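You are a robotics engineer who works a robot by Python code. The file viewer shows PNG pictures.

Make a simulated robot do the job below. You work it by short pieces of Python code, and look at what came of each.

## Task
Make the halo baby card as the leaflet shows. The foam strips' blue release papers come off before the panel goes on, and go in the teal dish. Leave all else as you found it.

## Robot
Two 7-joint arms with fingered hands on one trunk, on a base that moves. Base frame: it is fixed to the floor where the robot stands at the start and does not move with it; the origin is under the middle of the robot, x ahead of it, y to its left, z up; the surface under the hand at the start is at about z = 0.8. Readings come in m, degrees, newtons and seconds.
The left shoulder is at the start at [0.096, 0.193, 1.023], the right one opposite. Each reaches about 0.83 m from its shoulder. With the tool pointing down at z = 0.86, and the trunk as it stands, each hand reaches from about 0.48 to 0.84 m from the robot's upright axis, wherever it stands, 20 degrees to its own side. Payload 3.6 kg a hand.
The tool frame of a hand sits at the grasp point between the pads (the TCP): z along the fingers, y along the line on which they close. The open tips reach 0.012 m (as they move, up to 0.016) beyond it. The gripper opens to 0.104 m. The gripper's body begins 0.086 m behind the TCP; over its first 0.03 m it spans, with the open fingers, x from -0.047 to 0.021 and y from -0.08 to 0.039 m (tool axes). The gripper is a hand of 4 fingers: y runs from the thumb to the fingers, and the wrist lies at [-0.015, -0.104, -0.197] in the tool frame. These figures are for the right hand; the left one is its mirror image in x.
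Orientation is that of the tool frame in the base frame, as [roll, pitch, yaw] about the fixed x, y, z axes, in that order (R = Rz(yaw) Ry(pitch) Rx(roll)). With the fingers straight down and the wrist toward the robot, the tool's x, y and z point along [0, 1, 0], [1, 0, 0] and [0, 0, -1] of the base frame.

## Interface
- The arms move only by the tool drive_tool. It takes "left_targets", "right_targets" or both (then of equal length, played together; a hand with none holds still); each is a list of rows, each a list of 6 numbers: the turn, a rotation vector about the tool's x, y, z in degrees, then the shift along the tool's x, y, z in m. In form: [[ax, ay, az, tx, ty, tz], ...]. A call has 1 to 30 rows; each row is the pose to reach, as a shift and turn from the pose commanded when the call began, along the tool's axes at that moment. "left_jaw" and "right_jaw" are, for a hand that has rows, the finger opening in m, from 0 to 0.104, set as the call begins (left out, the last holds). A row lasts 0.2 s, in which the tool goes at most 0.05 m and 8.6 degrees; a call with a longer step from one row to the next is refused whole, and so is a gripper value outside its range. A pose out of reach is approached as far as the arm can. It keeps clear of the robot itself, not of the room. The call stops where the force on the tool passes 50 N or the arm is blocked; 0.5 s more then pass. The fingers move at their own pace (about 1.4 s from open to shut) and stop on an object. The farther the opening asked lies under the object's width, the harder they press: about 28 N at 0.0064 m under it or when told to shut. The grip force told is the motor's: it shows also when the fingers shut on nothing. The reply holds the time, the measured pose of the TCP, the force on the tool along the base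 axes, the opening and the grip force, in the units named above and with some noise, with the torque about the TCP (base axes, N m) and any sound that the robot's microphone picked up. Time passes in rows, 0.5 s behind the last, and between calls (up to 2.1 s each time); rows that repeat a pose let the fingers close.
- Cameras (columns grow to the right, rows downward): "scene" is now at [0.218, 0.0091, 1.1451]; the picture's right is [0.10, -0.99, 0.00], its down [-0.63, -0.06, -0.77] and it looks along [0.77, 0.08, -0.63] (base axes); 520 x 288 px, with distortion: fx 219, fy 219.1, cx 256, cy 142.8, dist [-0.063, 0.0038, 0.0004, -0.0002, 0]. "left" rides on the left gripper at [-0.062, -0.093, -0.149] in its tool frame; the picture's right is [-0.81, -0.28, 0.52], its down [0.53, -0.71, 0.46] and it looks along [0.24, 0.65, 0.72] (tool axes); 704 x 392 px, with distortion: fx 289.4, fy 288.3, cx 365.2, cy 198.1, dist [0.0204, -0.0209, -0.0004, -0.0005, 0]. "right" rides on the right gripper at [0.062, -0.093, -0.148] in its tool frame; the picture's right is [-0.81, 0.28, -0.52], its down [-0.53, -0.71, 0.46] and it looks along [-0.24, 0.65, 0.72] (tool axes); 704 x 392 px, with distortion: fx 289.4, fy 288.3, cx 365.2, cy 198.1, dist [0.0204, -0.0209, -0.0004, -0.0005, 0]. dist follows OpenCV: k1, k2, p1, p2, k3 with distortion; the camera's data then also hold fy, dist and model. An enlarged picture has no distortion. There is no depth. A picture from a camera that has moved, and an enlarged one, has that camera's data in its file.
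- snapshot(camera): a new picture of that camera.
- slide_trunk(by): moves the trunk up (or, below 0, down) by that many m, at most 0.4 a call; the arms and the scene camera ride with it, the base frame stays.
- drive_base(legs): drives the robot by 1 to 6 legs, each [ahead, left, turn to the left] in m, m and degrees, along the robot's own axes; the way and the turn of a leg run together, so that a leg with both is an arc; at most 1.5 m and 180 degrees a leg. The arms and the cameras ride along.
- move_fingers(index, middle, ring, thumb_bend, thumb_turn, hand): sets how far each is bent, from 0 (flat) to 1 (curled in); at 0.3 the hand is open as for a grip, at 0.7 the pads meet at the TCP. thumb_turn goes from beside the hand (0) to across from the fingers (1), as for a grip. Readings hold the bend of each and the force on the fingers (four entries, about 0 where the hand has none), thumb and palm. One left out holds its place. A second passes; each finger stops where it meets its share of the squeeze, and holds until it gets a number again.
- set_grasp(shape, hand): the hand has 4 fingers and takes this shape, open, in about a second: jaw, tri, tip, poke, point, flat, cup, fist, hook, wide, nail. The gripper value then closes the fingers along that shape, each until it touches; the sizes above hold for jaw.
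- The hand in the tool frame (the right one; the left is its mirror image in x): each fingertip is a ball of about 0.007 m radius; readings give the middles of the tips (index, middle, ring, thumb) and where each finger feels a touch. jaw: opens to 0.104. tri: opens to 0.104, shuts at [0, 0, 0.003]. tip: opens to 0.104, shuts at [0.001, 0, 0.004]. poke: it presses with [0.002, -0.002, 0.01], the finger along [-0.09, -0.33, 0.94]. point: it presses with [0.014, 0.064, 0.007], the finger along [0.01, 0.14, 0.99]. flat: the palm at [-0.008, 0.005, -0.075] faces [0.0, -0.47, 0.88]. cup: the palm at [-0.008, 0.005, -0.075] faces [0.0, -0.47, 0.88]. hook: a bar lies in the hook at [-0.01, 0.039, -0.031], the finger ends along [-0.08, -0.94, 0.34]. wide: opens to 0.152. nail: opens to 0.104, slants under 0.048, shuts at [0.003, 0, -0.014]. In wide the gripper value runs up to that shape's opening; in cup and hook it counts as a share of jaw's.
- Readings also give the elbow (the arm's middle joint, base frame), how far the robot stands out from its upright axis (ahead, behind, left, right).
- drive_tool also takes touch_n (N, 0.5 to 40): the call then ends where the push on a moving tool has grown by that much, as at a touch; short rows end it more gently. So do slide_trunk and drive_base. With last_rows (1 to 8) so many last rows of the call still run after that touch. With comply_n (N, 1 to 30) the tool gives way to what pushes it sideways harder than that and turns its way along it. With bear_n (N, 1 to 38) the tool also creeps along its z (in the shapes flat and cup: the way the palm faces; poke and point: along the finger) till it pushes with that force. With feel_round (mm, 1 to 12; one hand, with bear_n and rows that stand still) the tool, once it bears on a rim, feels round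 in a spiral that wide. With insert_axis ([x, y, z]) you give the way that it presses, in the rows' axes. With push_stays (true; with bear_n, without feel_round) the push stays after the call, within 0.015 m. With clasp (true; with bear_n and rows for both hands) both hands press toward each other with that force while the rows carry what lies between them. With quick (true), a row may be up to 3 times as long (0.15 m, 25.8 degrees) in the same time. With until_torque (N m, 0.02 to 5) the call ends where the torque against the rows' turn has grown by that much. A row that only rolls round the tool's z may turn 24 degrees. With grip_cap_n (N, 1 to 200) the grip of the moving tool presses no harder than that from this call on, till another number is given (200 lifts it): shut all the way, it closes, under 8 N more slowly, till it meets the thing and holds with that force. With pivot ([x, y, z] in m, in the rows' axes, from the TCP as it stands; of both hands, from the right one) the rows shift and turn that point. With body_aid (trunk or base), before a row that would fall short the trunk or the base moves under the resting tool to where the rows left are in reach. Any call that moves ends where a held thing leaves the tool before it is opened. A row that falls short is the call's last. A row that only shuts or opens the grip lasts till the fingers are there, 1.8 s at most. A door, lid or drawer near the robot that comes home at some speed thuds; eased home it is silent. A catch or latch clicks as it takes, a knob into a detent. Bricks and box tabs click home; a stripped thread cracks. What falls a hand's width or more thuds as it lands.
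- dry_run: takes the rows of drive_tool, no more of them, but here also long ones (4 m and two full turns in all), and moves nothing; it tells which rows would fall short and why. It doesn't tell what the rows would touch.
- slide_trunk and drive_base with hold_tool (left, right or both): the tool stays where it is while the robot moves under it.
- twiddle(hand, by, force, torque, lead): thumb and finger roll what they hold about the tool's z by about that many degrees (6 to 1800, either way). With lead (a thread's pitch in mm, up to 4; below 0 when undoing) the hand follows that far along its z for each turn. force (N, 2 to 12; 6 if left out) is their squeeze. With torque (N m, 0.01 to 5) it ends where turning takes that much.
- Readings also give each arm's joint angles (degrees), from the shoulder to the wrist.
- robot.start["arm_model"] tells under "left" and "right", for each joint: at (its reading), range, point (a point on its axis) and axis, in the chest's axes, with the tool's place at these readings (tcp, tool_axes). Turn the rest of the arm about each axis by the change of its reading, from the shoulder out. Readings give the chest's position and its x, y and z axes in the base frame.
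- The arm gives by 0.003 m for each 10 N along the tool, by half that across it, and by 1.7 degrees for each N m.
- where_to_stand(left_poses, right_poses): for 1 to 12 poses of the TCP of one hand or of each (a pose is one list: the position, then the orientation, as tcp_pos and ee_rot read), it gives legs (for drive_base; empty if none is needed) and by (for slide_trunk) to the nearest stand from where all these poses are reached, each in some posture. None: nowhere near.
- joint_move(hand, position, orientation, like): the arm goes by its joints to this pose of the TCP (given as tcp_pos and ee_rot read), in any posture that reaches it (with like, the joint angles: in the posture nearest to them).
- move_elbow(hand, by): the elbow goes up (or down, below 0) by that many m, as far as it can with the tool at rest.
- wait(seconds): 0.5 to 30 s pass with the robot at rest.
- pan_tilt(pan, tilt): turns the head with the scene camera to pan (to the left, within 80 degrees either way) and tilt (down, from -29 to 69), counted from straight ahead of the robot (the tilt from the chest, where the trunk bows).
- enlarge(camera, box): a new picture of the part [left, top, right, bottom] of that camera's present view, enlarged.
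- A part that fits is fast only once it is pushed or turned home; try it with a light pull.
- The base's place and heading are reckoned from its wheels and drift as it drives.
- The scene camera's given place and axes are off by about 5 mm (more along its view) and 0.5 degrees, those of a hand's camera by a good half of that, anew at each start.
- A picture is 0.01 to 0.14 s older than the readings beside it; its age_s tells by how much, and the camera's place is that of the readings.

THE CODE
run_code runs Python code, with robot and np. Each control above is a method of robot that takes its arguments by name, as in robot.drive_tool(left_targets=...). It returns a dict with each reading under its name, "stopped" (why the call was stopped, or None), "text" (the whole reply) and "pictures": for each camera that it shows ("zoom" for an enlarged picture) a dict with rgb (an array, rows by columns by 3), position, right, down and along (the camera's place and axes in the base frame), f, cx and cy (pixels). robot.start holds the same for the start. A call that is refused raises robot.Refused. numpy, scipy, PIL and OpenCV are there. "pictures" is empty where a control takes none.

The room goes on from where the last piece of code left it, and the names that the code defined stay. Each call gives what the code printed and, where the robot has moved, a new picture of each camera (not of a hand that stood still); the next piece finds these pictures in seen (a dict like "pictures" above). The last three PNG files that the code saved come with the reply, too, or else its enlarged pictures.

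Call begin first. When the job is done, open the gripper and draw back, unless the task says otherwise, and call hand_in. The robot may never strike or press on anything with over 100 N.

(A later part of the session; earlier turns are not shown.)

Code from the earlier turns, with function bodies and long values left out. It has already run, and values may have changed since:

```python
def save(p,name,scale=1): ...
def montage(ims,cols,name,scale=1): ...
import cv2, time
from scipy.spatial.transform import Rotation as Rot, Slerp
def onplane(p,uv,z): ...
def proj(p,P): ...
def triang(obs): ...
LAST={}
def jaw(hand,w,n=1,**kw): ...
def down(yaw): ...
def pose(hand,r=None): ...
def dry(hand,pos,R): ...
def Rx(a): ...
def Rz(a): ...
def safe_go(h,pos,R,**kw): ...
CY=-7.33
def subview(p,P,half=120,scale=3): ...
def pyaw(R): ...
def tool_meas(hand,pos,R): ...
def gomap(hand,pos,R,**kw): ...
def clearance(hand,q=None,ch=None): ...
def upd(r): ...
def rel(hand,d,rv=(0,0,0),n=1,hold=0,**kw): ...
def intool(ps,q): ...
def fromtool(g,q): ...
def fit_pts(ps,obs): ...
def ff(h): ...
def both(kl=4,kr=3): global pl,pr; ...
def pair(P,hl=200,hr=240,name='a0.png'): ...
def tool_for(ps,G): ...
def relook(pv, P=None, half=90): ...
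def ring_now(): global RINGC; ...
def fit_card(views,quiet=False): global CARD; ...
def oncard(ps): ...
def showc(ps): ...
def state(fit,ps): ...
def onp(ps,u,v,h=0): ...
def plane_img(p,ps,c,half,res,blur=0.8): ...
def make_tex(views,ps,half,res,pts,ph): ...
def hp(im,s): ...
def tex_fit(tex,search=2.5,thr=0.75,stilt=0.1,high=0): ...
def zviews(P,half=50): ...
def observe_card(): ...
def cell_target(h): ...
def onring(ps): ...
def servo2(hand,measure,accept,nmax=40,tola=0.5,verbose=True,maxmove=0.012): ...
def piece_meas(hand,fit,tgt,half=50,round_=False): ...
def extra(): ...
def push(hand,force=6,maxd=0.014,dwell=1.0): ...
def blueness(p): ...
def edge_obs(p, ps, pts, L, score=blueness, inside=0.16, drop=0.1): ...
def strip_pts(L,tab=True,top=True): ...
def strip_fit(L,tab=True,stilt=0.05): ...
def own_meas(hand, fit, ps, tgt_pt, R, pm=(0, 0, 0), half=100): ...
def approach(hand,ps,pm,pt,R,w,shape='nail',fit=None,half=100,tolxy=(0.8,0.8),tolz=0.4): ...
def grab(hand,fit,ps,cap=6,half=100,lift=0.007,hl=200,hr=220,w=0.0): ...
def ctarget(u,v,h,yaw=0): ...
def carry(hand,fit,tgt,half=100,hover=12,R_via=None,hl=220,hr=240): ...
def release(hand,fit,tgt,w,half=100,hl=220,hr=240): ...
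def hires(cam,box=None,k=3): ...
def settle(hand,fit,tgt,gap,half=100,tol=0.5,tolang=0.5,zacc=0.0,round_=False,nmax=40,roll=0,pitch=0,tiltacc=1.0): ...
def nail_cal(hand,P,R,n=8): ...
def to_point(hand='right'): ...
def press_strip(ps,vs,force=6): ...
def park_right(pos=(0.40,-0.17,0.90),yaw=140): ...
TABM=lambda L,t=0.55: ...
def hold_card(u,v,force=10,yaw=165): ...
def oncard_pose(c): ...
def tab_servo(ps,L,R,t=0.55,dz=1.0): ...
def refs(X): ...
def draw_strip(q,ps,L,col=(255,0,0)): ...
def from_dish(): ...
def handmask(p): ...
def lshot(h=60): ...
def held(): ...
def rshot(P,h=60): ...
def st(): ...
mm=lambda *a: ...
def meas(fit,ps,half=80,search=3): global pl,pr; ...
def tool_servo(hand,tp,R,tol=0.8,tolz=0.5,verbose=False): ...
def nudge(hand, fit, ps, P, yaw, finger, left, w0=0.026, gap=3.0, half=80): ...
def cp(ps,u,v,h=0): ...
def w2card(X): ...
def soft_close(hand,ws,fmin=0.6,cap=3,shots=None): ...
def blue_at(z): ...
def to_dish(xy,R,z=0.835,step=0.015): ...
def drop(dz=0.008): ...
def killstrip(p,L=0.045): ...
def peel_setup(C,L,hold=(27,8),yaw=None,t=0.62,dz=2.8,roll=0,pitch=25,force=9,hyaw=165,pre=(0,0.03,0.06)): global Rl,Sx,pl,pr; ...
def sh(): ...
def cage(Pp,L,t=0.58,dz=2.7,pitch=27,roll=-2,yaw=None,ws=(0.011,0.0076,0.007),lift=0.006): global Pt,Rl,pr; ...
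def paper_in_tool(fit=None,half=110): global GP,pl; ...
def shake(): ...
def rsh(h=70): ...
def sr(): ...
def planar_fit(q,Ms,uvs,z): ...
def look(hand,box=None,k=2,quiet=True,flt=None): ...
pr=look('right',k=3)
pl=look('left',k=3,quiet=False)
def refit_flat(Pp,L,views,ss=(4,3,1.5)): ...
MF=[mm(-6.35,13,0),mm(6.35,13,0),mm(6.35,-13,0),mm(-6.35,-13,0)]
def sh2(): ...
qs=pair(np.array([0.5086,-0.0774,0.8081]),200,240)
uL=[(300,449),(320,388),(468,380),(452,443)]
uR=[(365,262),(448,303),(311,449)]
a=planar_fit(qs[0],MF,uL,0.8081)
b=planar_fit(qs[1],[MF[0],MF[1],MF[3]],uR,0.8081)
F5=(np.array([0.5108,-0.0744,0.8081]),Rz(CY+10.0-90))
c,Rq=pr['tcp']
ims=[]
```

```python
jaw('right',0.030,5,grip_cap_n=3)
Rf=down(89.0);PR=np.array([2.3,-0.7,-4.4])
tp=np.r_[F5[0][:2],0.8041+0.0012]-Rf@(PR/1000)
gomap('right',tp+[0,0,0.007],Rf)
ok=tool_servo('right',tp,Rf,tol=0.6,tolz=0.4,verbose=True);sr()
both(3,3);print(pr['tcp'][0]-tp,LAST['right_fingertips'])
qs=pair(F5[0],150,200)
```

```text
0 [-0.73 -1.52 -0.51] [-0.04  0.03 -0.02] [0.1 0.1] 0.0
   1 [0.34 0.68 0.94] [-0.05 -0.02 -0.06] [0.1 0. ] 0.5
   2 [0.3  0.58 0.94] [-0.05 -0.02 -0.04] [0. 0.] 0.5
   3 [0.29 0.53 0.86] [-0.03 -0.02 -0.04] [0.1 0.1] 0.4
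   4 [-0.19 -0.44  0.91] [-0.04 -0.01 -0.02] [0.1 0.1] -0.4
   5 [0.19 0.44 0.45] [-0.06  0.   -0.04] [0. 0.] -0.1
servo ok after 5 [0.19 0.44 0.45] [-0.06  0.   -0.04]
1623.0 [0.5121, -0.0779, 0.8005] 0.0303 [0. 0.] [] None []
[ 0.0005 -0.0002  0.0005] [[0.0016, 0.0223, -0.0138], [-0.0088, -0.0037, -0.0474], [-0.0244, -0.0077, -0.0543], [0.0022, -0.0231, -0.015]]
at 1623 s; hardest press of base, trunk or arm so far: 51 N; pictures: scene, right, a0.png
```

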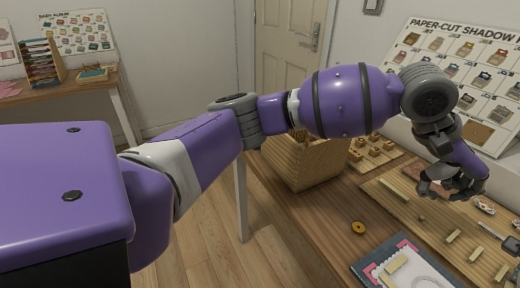

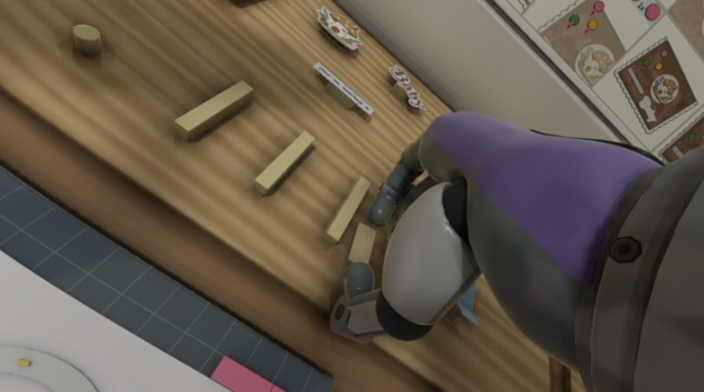

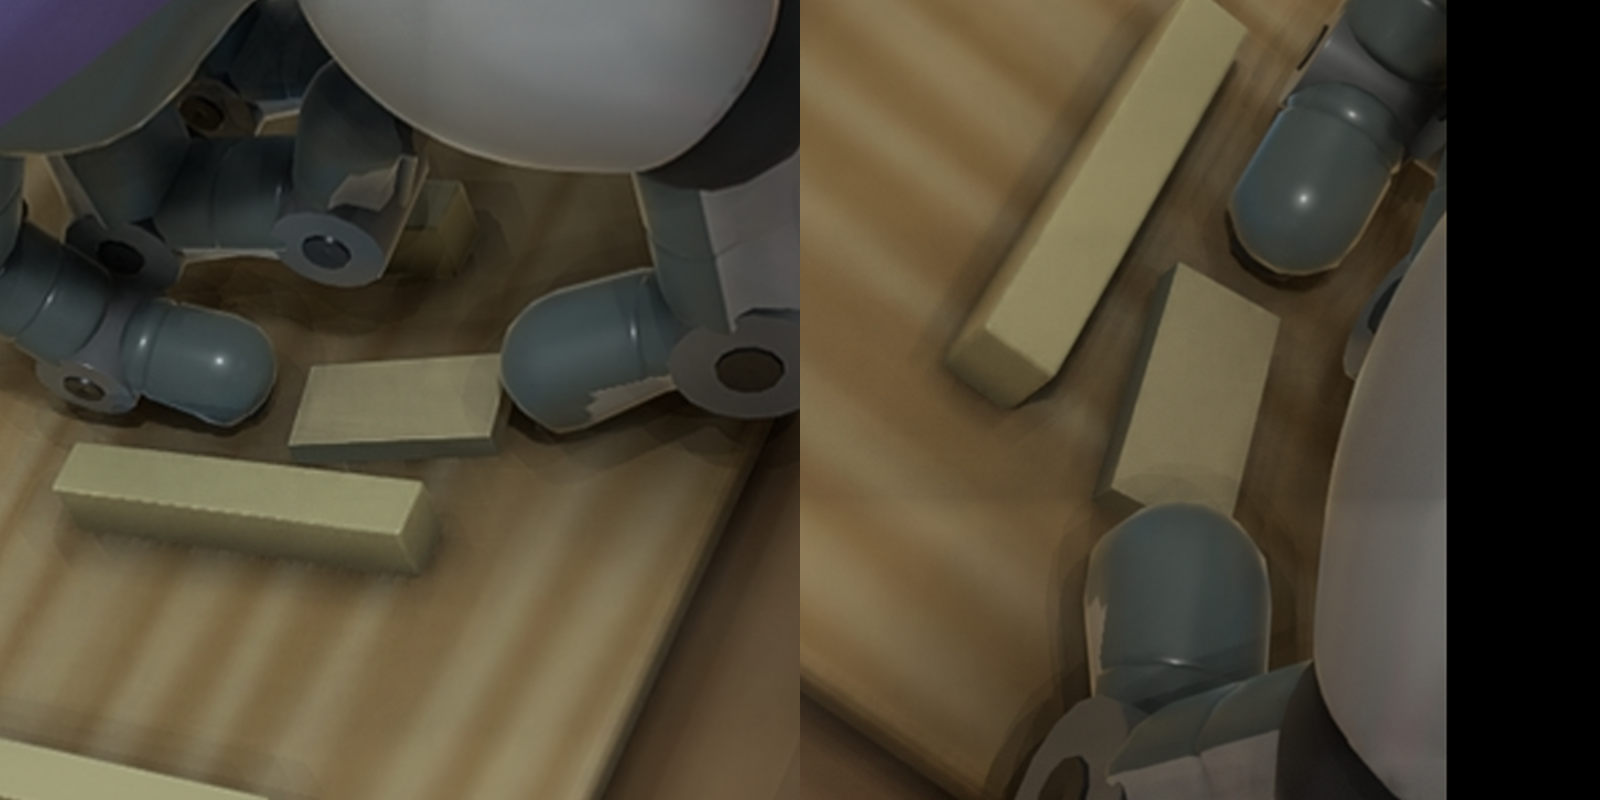

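```python
for k in range(8):
    rel('right',[0,0,-0.0006],n=2,hold=1)
    q=look('right');print((q['tcp'][0]-tp)*1000,LAST['right_tcp_pos'][2],ff('right')[[0,4]],[l[12:] for l in LAST['text'].split('\n') if l.startswith('right_touch')])
    if ff('right')[[0,4]].max()>0.5: break
both(3,3);qs=pair(F5[0],150,200)
```

```text
[-0.4182  0.2928 -0.4569] 0.8015 [0. 0.] []
[-0.3844  0.3692 -0.4376] 0.8015 [0. 0.] []
[-0.3775  0.3573 -1.4137] 0.7996 [0. 0.] []
[-0.2847  0.3863 -1.8557] 0.7991 [2.1 0. ] [' [[0.0061, 0.0182, -0.0061], -, -, -]']
at 1626 s; hardest press of base, trunk or arm so far: 51 N; pictures: scene, a0.png
```

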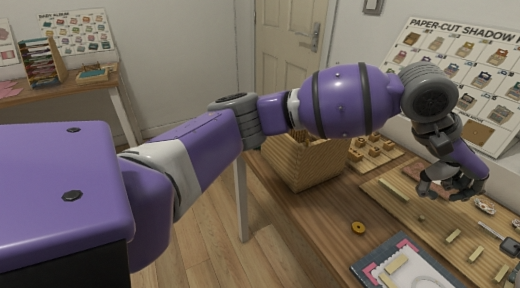

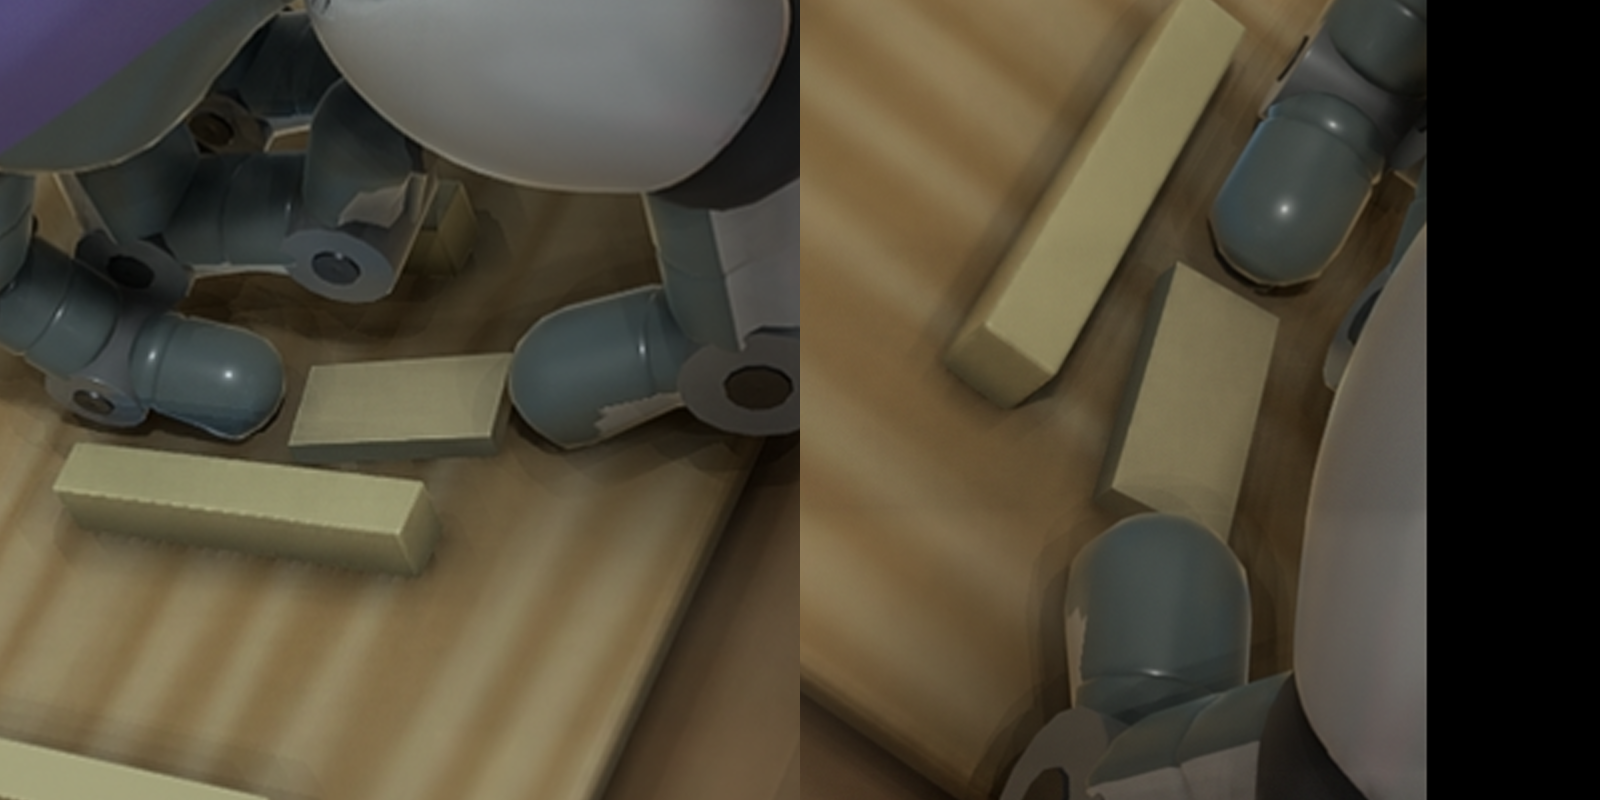

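```python
tp2=tp+[0,0,-0.0010]
ok=servo2('right',tool_meas('right',tp2,Rf),lambda e,a,k:np.linalg.norm(e[:2])<0.8 and abs(e[2])<0.25+0.01*k and np.linalg.norm(a)<1,tola=0.8,verbose=False);sr()
both(3,3)
ims=[]
def shots():
    ims.append(subview(relook(pl,F5[0],50),F5[0],330,1.2)) if False else ims.append(relook(pl,F5[0],45))
w=soft_close('right',[0.0255,0.0225,0.0215,0.0207,0.020,0.0193],fmin=0.5,cap=3,shots=None)
print(w,LAST['right_fingertips']);qs=pair(F5[0],150,200) if False else None
qs=zviews(F5[0],50);montage(qs,2,'a0.png')
```

```text
servo ok after 1 [ 0.76 -0.13 -0.19] [-0.03 -0.03 -0.05]
1626.7 [0.5113, -0.0783, 0.7997] 0.0297 [0.9 0. ] [' [[0.0058, 0.0177, -0.0064], -, -, -]'] None []
0.0255 0.0251 [0.3 0. ] [] None
0.0225 0.0226 [0.7 0.3] [' [[0.005, 0.0144, -0.0076], -, -, -]'] None
0.0215 0.022 [0.8 1.1] [' [[0.001, 0.0135, -0.0101], -, -, [0.003, -0.0131, -0.0107]]'] None
0.0215 [[0.0025, 0.0185, -0.0135], [-0.0076, -0.0033, -0.0466], [-0.025, -0.0064, -0.0547], [0.0011, -0.0189, -0.0146]]
at 1631 s; hardest press of base, trunk or arm so far: 51 N; pictures: scene, right, a0.png
```

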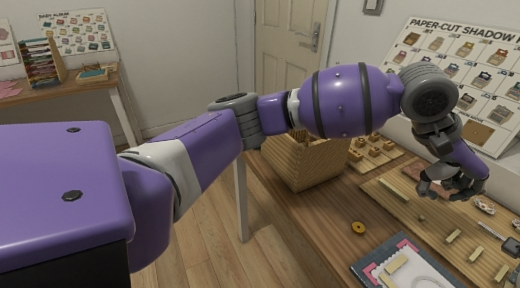

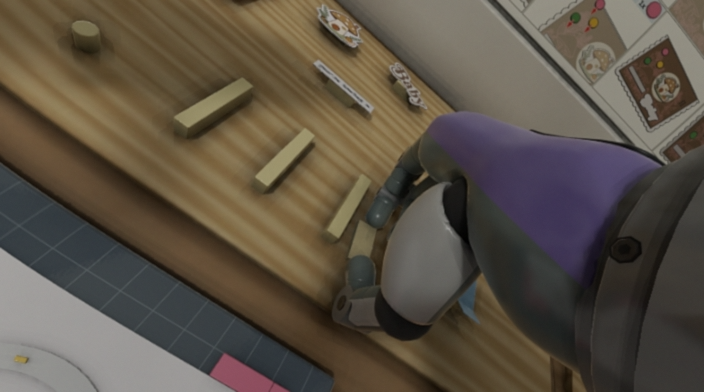

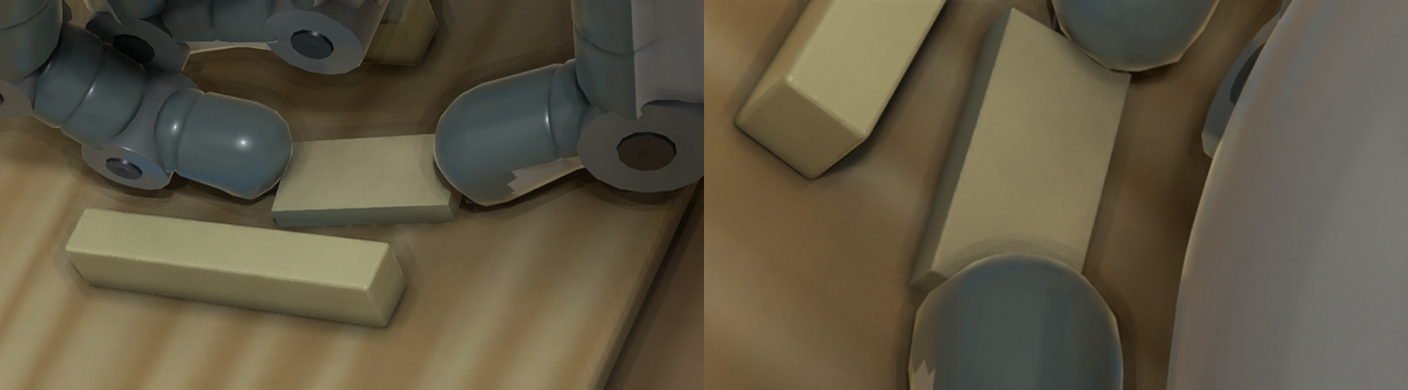

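```python
ims=[]
rel('right',[0,0,0.003],n=6,hold=1);sr();ims+=zviews(F5[0],50)
upd(robot.wait(seconds=2));sr();ims+=zviews(F5[0],50)
upd(robot.wait(seconds=4));sr();ims+=zviews(F5[0],50)
montage(ims,2,'a0.png')
```

```text
1632.9 [0.5116, -0.0778, 0.803] 0.0211 [0.1 1.5] [' [-, -, -, [-0.0014, -0.013, -0.0066]]'] None []
1634.9 [0.5112, -0.0778, 0.8032] 0.0221 [0.  2.6] [' [-, -, -, [-0.0018, -0.0123, -0.0077]]'] None []
1638.9 [0.5118, -0.0778, 0.8032] 0.0223 [0.1 0.1] [] None []
at 1639 s; hardest press of base, trunk or arm so far: 51 N; pictures: scene, a0.png
```

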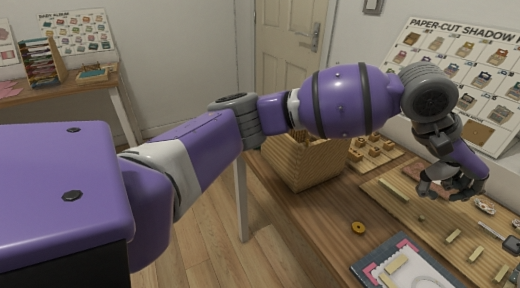

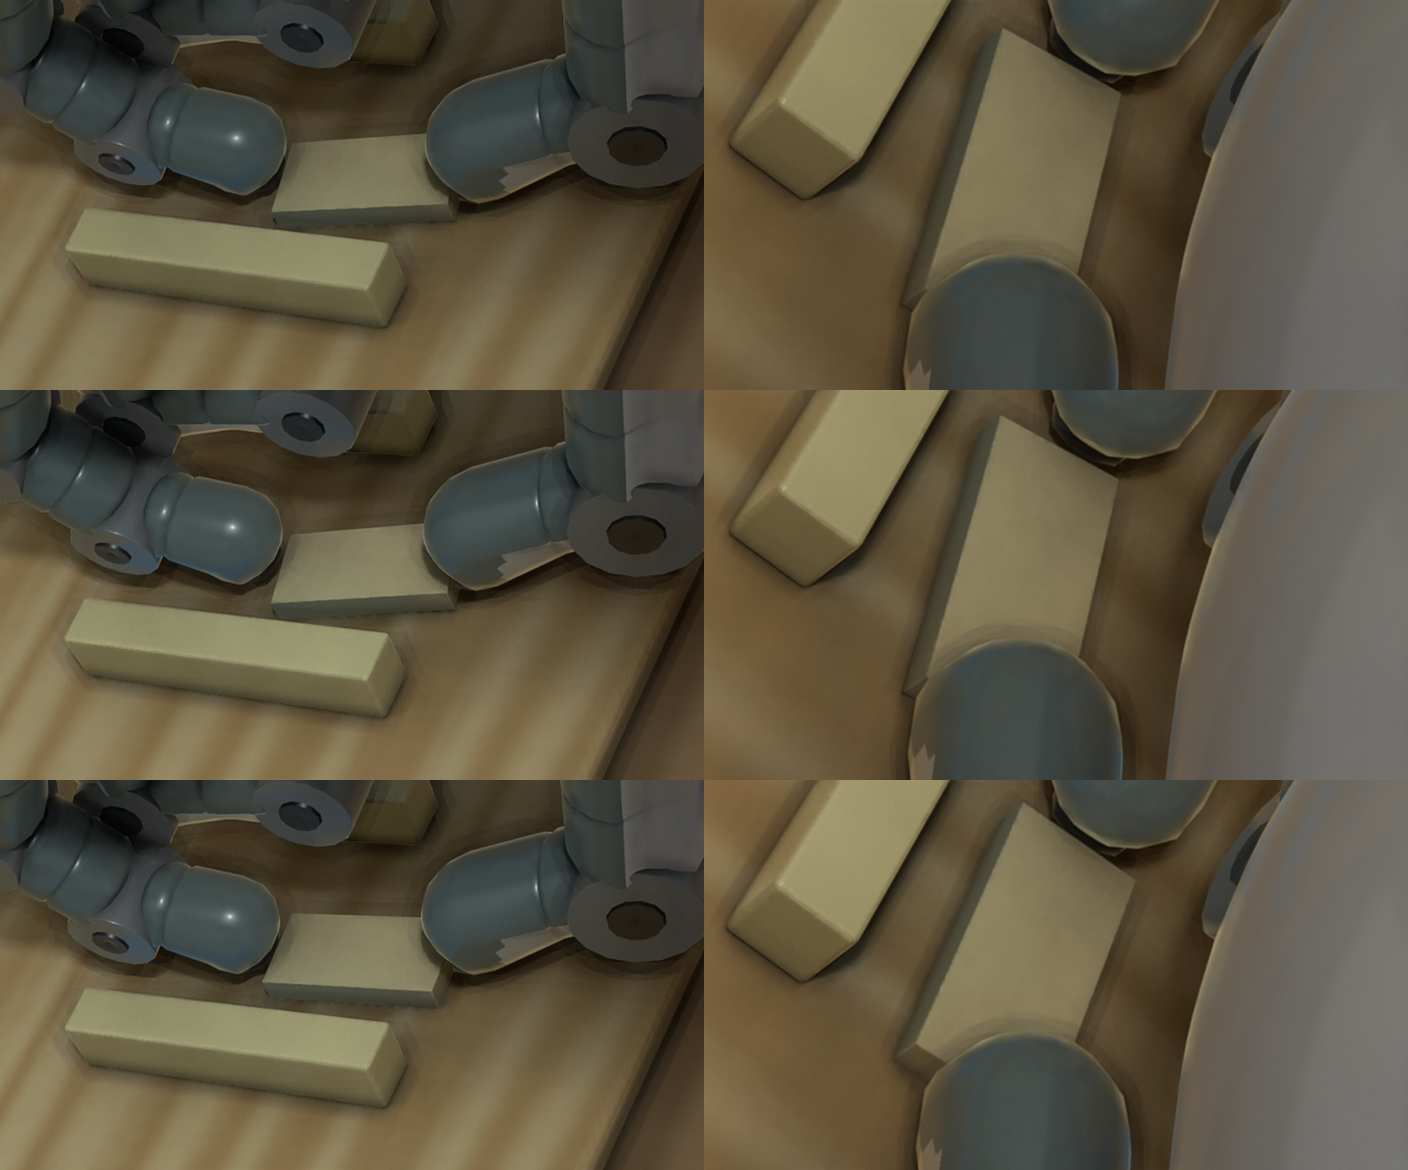

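```python
jaw('right',0.030,5);rel('right',[0,0,0.004],n=3)
both(3,3);qs=pair(F5[0],150,200);sr()
```

```text
1641.1 [0.5109, -0.076, 0.8057] 0.0294 [0.1 0. ] [] None []
at 1641 s; hardest press of base, trunk or arm so far: 51 N; pictures: scene, right, a0.png
```

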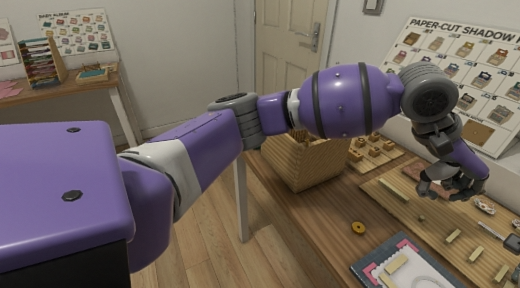

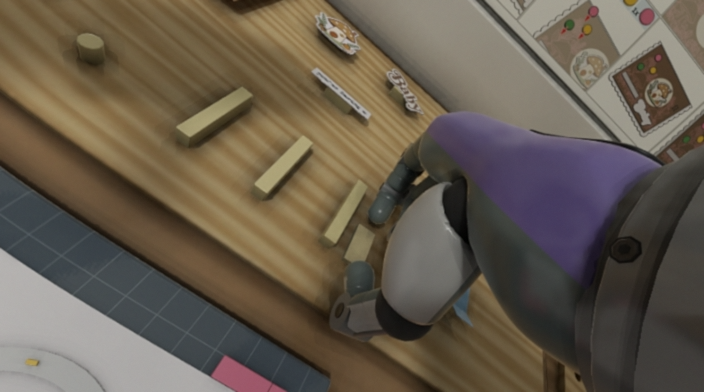

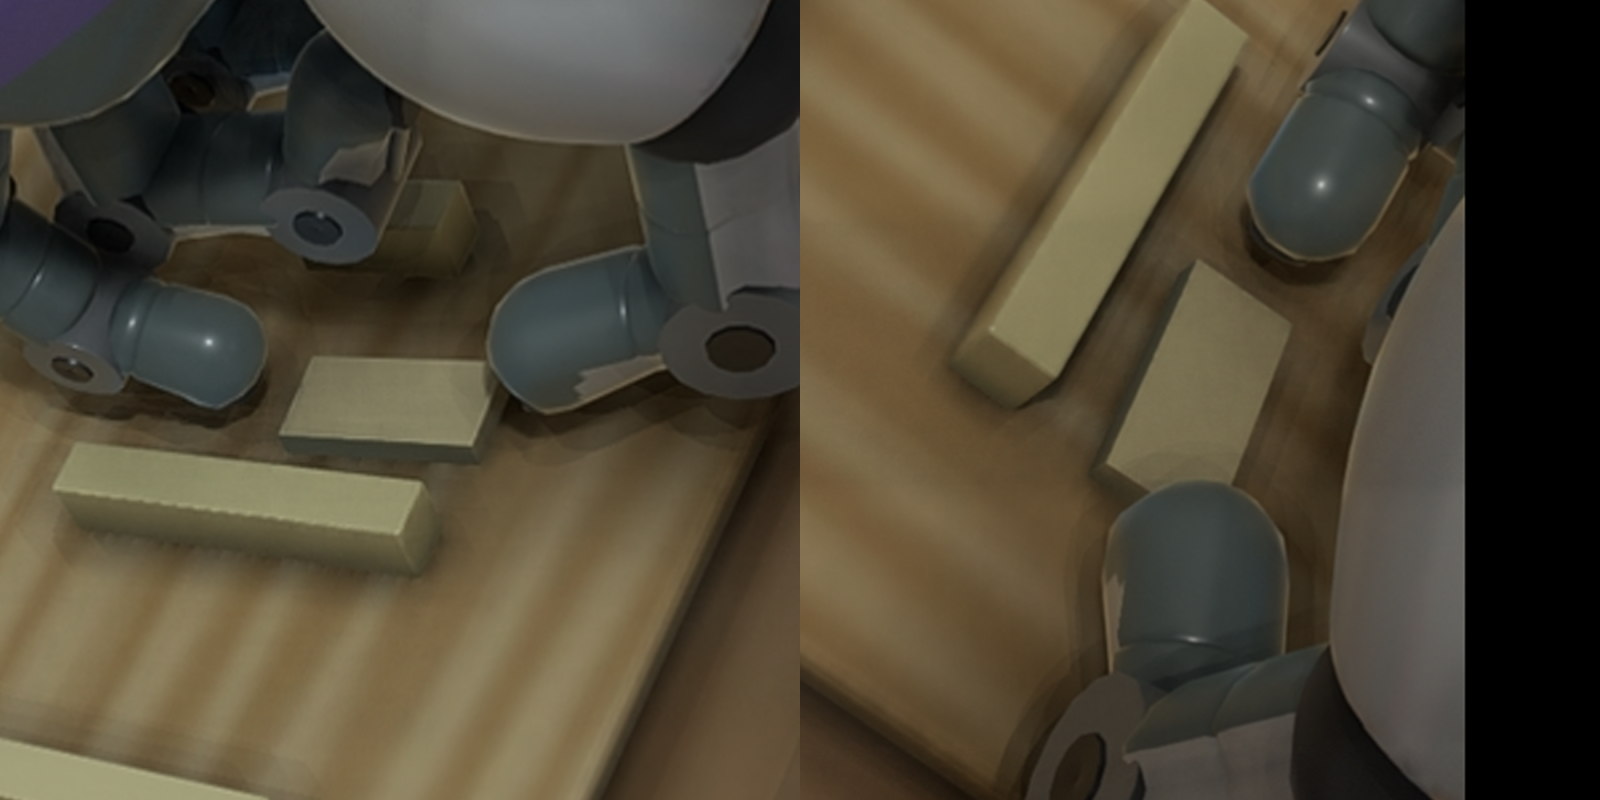

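```python
uL=[(279,435),(313,356),(473,446)];uR=[(398,260),(492,325),(304,463)];Mi=[MF[0],MF[1],MF[3]]
a=planar_fit(qs[0],Mi,uL,0.8081);b=planar_fit(qs[1],Mi,uR,0.8081)
print(showc(a),a[0]);print(showc(b),b[0])
F5=((a[0]+b[0])/2,Rz((pyaw(a[1])+pyaw(b[1]))/2-90));yw=pyaw(F5[1]);print(yw)
Rf=down(yw+90)@Rx(-1.3);PR=np.array([2.2,-0.5,-4.4])
tp3=np.r_[F5[0][:2],0.8041+0.0012-0.0004]-down(yw+90)@(PR/1000)
gomap('right',tp3+[0,0,0.004],Rf)
ok=tool_servo('right',tp3,Rf,tol=0.7,tolz=0.25);sr()
both(3,3)
w=soft_close('right',[0.0255,0.0225,0.0215,0.0207,0.020,0.0193],fmin=0.7,cap=3,shots=None)
print(w,LAST['right_fingertips'])
ims=zviews(F5[0],50)
rel('right',[0,0,0.003],n=6,hold=1);sr();ims+=zviews(F5[0],50);montage(ims,2,'a0.png')
```

```text
res [[0.1, 0.0], [-0.0, -0.0], [-0.0, -0.0]]
res [[0.0, 0.1], [-0.0, -0.1], [0.0, -0.0]]
on card [ 78.65 143.04  -3.14] yaw 3.26 tilt [-0.  0.] [ 0.5121 -0.0745  0.8081]
on card [ 78.62 142.94  -3.14] yaw 2.95 tilt [-0.  0.] [ 0.512  -0.0745  0.8081]
-4.169418797708962
servo ok after 11 [-0.41  0.13  0.21] [0.18 0.22 0.18]
1649.8 [0.5133, -0.0761, 0.8] 0.0294 [0. 0.] [] None []
0.0255 0.0267 [0. 0.] [] None
0.0225 0.0216 [0.  0.1] [] None
0.0215 0.0216 [0. 0.] [] None
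0.0207 0.0212 [1.7 1. ] [' [[0.0003, 0.0125, -0.0075], -, -, [-0.001, -0.0132, -0.0074]]'] None
0.0207 [[0.002, 0.0176, -0.013], [-0.0086, -0.0046, -0.0471], [-0.025, -0.0064, -0.0547], [0.0028, -0.019, -0.0143]]
1657.6 [0.5131, -0.0776, 0.8028] 0.0216 [2.6 2.6] [' [[-0.0016, 0.0126, -0.0083], -, -, [-0.0026, -0.0136, -0.007]]'] None []
at 1658 s; hardest press of base, trunk or arm so far: 51 N; pictures: scene, right, a0.png
```

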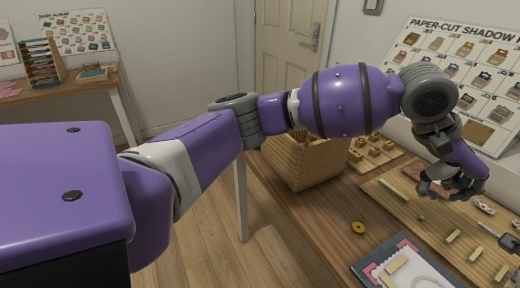

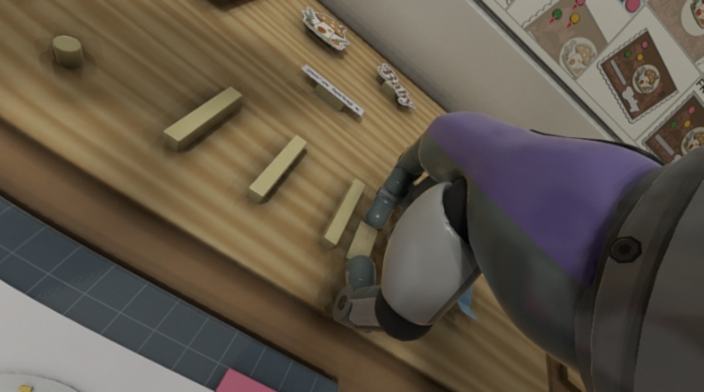

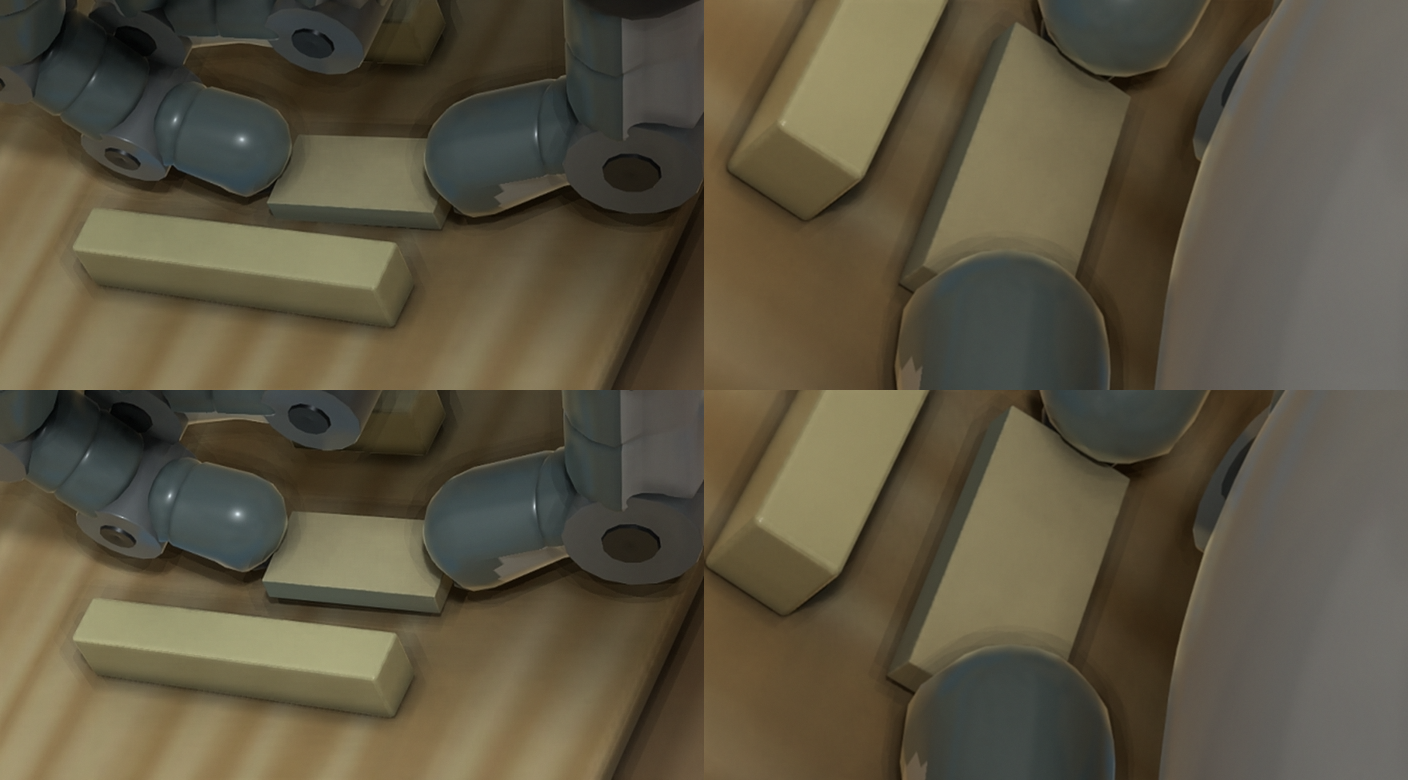

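```python
ims=ims[2:]
upd(robot.wait(seconds=1.5));sr();ims+=zviews(F5[0],50)
upd(robot.wait(seconds=1.5));sr();ims+=zviews(F5[0],50);montage(ims,2,'a0.png')
tg=ctarget(-46,40.7,4,90);print(tg[0],pyaw(tg[1]))
```

```text
1659.1 [0.5131, -0.0777, 0.8028] 0.0211 [3.7 3.6] [' [[-0.0018, 0.0127, -0.0085], -, -, [-0.0011, -0.0124, -0.0087]]'] None []
1660.6 [0.5131, -0.0776, 0.8028] 0.0212 [4.2 4. ] [' [[-0.0023, 0.0134, -0.008], -, -, [-0.0007, -0.0129, -0.0075]]'] None []
[0.4263 0.0621 0.8152] 82.72481427494816
at 1661 s; hardest press of base, trunk or arm so far: 51 N; pictures: scene, a0.png
```

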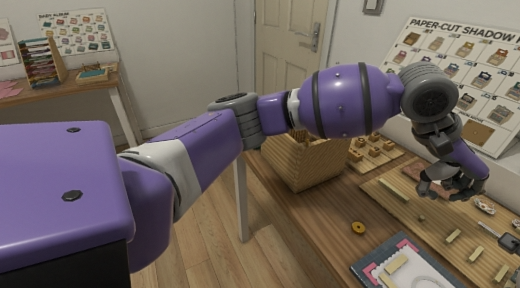

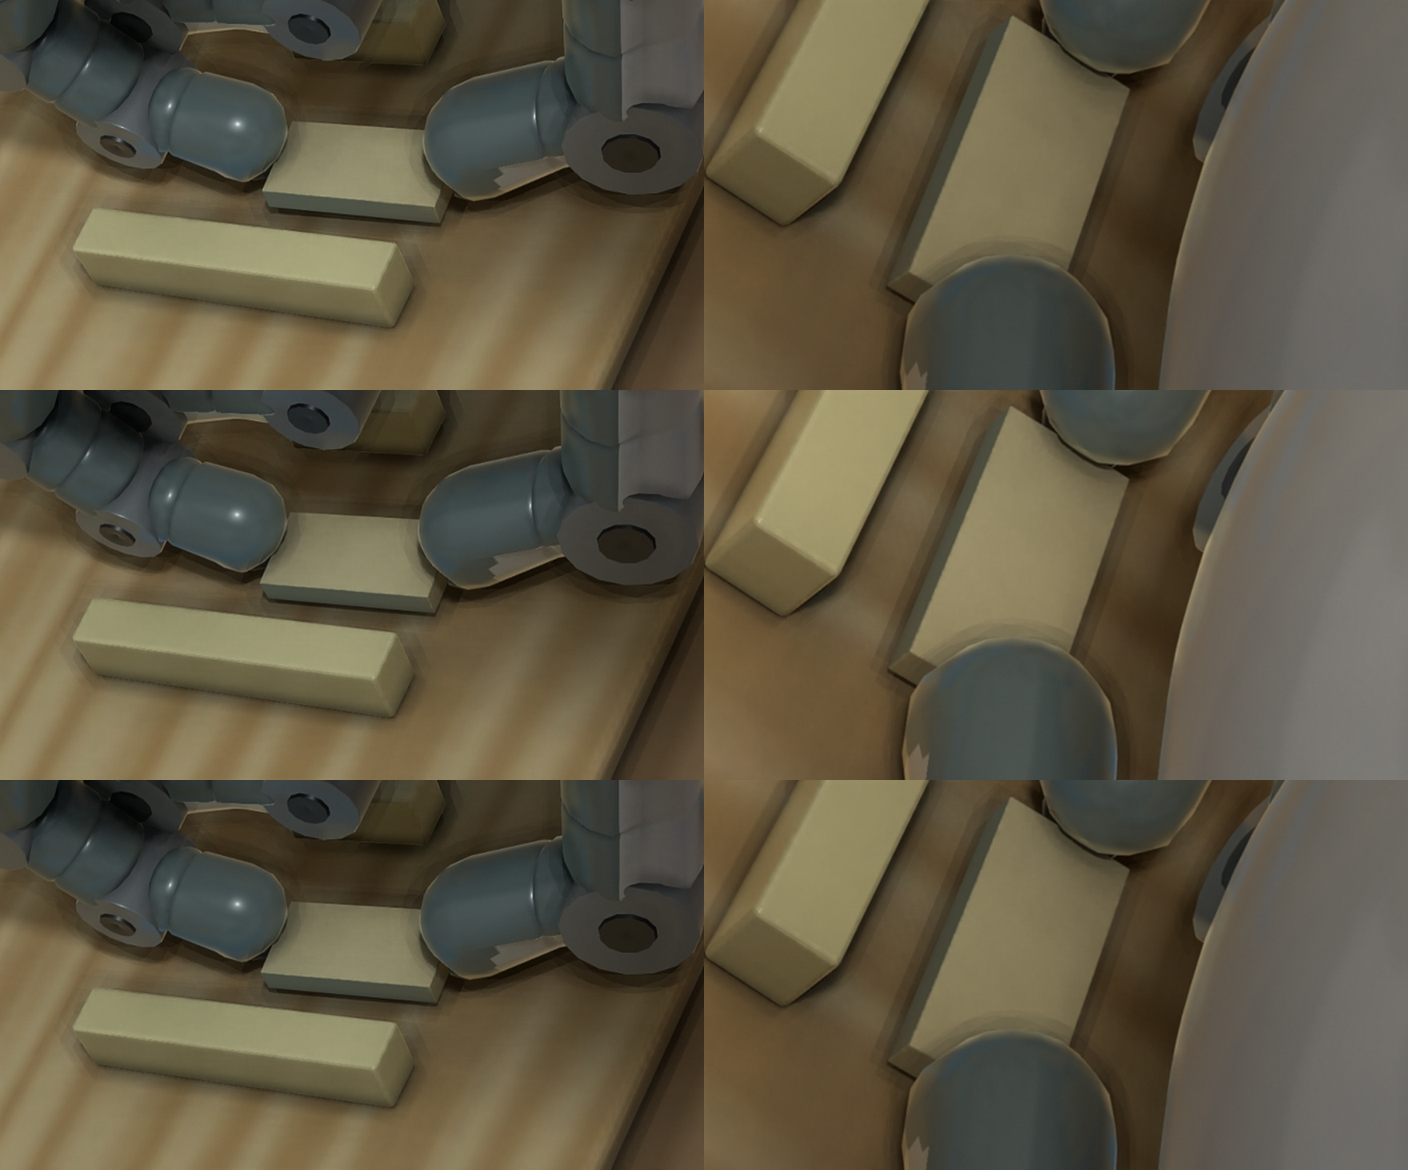

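```python
both(3,3)
ps=(F5[0]+[0,0,0.002],F5[1])
qs=pair(ps[0],150,200)
```

```text
at 1661 s; hardest press of base, trunk or arm so far: 51 N; pictures: a0.png
```

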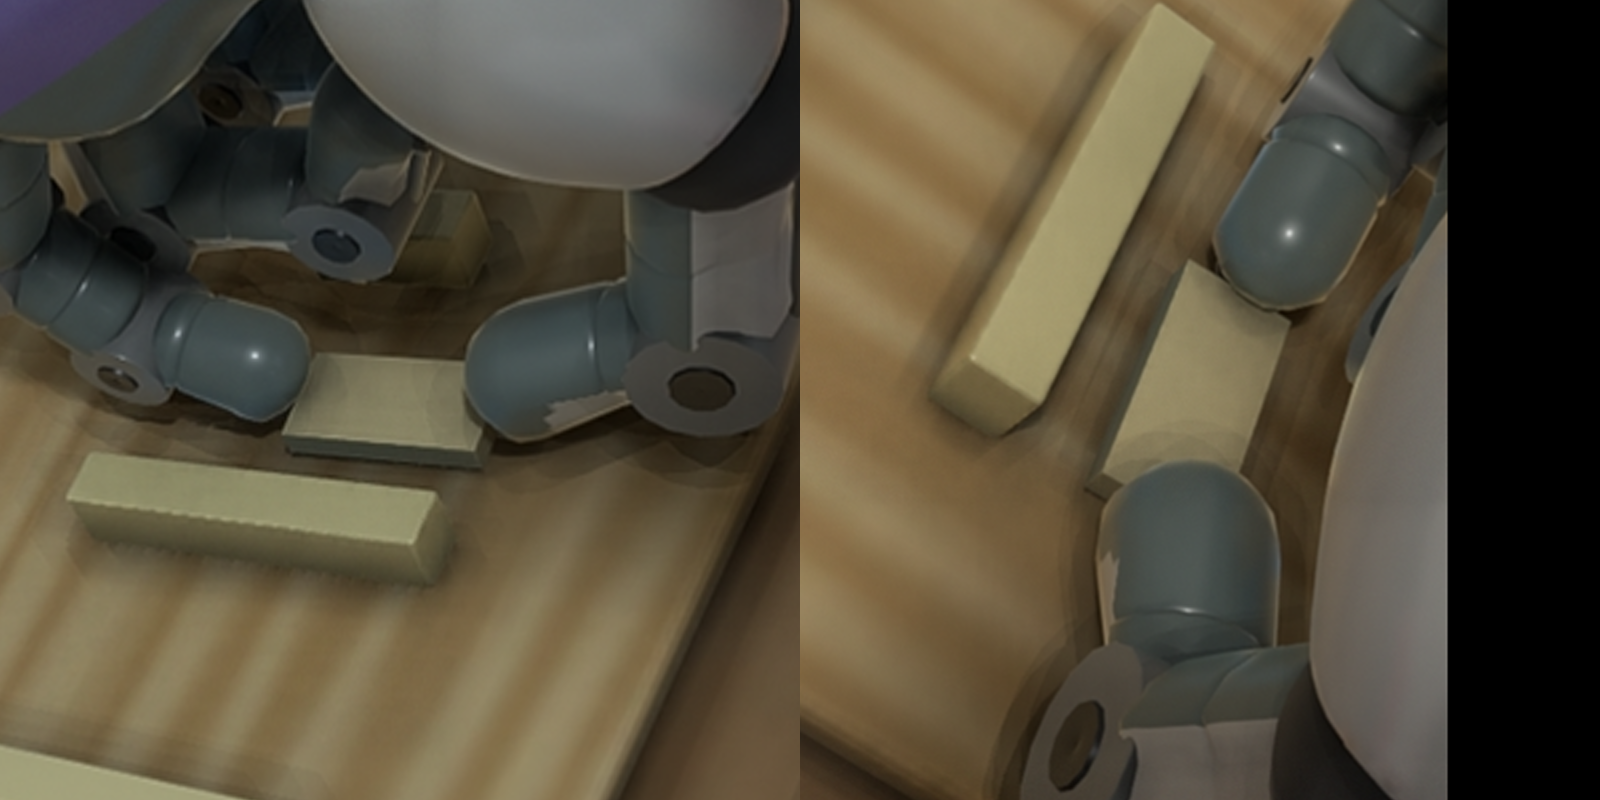

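```python
uL=[(283,434),(316,353),(477,451)];uR=[(388,260),(490,320),(302,472)]
ps,e=fit_pts(ps,[(qs[0],m_,uv) for m_,uv in zip(Mi,uL)]+[(qs[1],m_,uv) for m_,uv in zip(Mi,uR)])
G=intool(ps,pr);print(showc(ps),e.round(1),G[0]*1000,Rot.from_matrix(G[1]).as_euler('xyz',degrees=True))
fit_card([pl,pr])
tp,R=tool_for(ctarget(-46,40.7,4+12,90),G);print(tp,Rot.from_matrix(R).as_euler('xyz',degrees=True));print(dry('right',tp,R).split('\n')[0])
print(dry('left',[0.43,0.20,0.90],down(32)).split('\n')[0],clearance('left'))
```

```text
on card [ 78.37 143.67  -0.91] yaw 2.46 tilt [2.1 1.6] [-1.9  0.4  0.3 -0.1 -0.8 -0.6 -0.2 -2.6  0.2  0.3 -0.3  0.8] [ 3.0182 -0.2984 -7.1969] [-179.4932    2.2431 -179.1607]
card pos [0.3802 0.0216 0.8111] card [0.41 0.31] z-card -0.14 yaw-card 0.03 tilt [0.1 0.1] 14 0.07
[0.4292 0.062  0.8197] [-179.4241   -2.1916  173.52  ]
every row is in reach
every row is in reach 0.03670978391747377
at 1661 s; hardest press of base, trunk or arm so far: 51 N; pictures: scene
```

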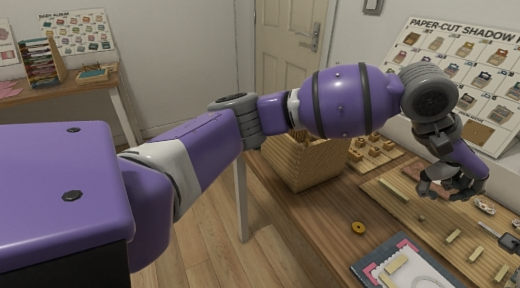

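```python
G=(G[0],Rot.from_euler('xyz',[-179.5,0.8,-179.2],degrees=True).as_matrix())
safe_go('left',[0.37,0.20,0.905],down(45),step=0.04);sr()
if ff('right')[[0,4]].min()<1: raise RuntimeError('lost')
rel('right',[0,0,0.025],n=4);sr()
tp,R=tool_for(ctarget(-46,40.7,4+16,90),G)
gomap('right',tp,R,step=0.02,astep=7);sr()
tp,R=tool_for(ctarget(-46,40.7,4+6,90),G)
gomap('right',tp,R,step=0.005);sr()
both(3,3);fit_card([pl,pr]);ps=fromtool(G,pr);print(showc(ps));qs=pair(ps[0],130,200)
```

```text
1662.1 [0.5128, -0.0775, 0.8031] 0.0208 [4.5 4.5] [' [[-0.002, 0.0134, -0.0084], -, -, [-0.0012, -0.013, -0.0072]]'] None []
1663.5 [0.5133, -0.0772, 0.83] 0.0219 [6.1 6.1] [' [[-0.0024, 0.0134, -0.0078], -, -, [-0.0018, -0.0123, -0.0085]]'] None []
1667.3 [0.4297, 0.0621, 0.8223] 0.0208 [6.1 6.1] [' [[-0.0026, 0.0137, -0.0077], -, -, [-0.0017, -0.0128, -0.007]]'] None []
1668.4 [0.4287, 0.0628, 0.8143] 0.0209 [6.7 6.6] [' [[-0.0021, 0.0126, -0.0084], -, -, [-0.0018, -0.0129, -0.0066]]'] None []
card pos [0.3802 0.0217 0.8112] card [0.36 0.25] z-card -0.03 yaw-card 0.04 tilt [0.  0.1] 37 0.13
on card [-46.51  39.26  10.35] yaw 89.83 tilt [-0.1 -0.4]
at 1668 s; hardest press of base, trunk or arm so far: 51 N; pictures: scene, right, left, a0.png
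```

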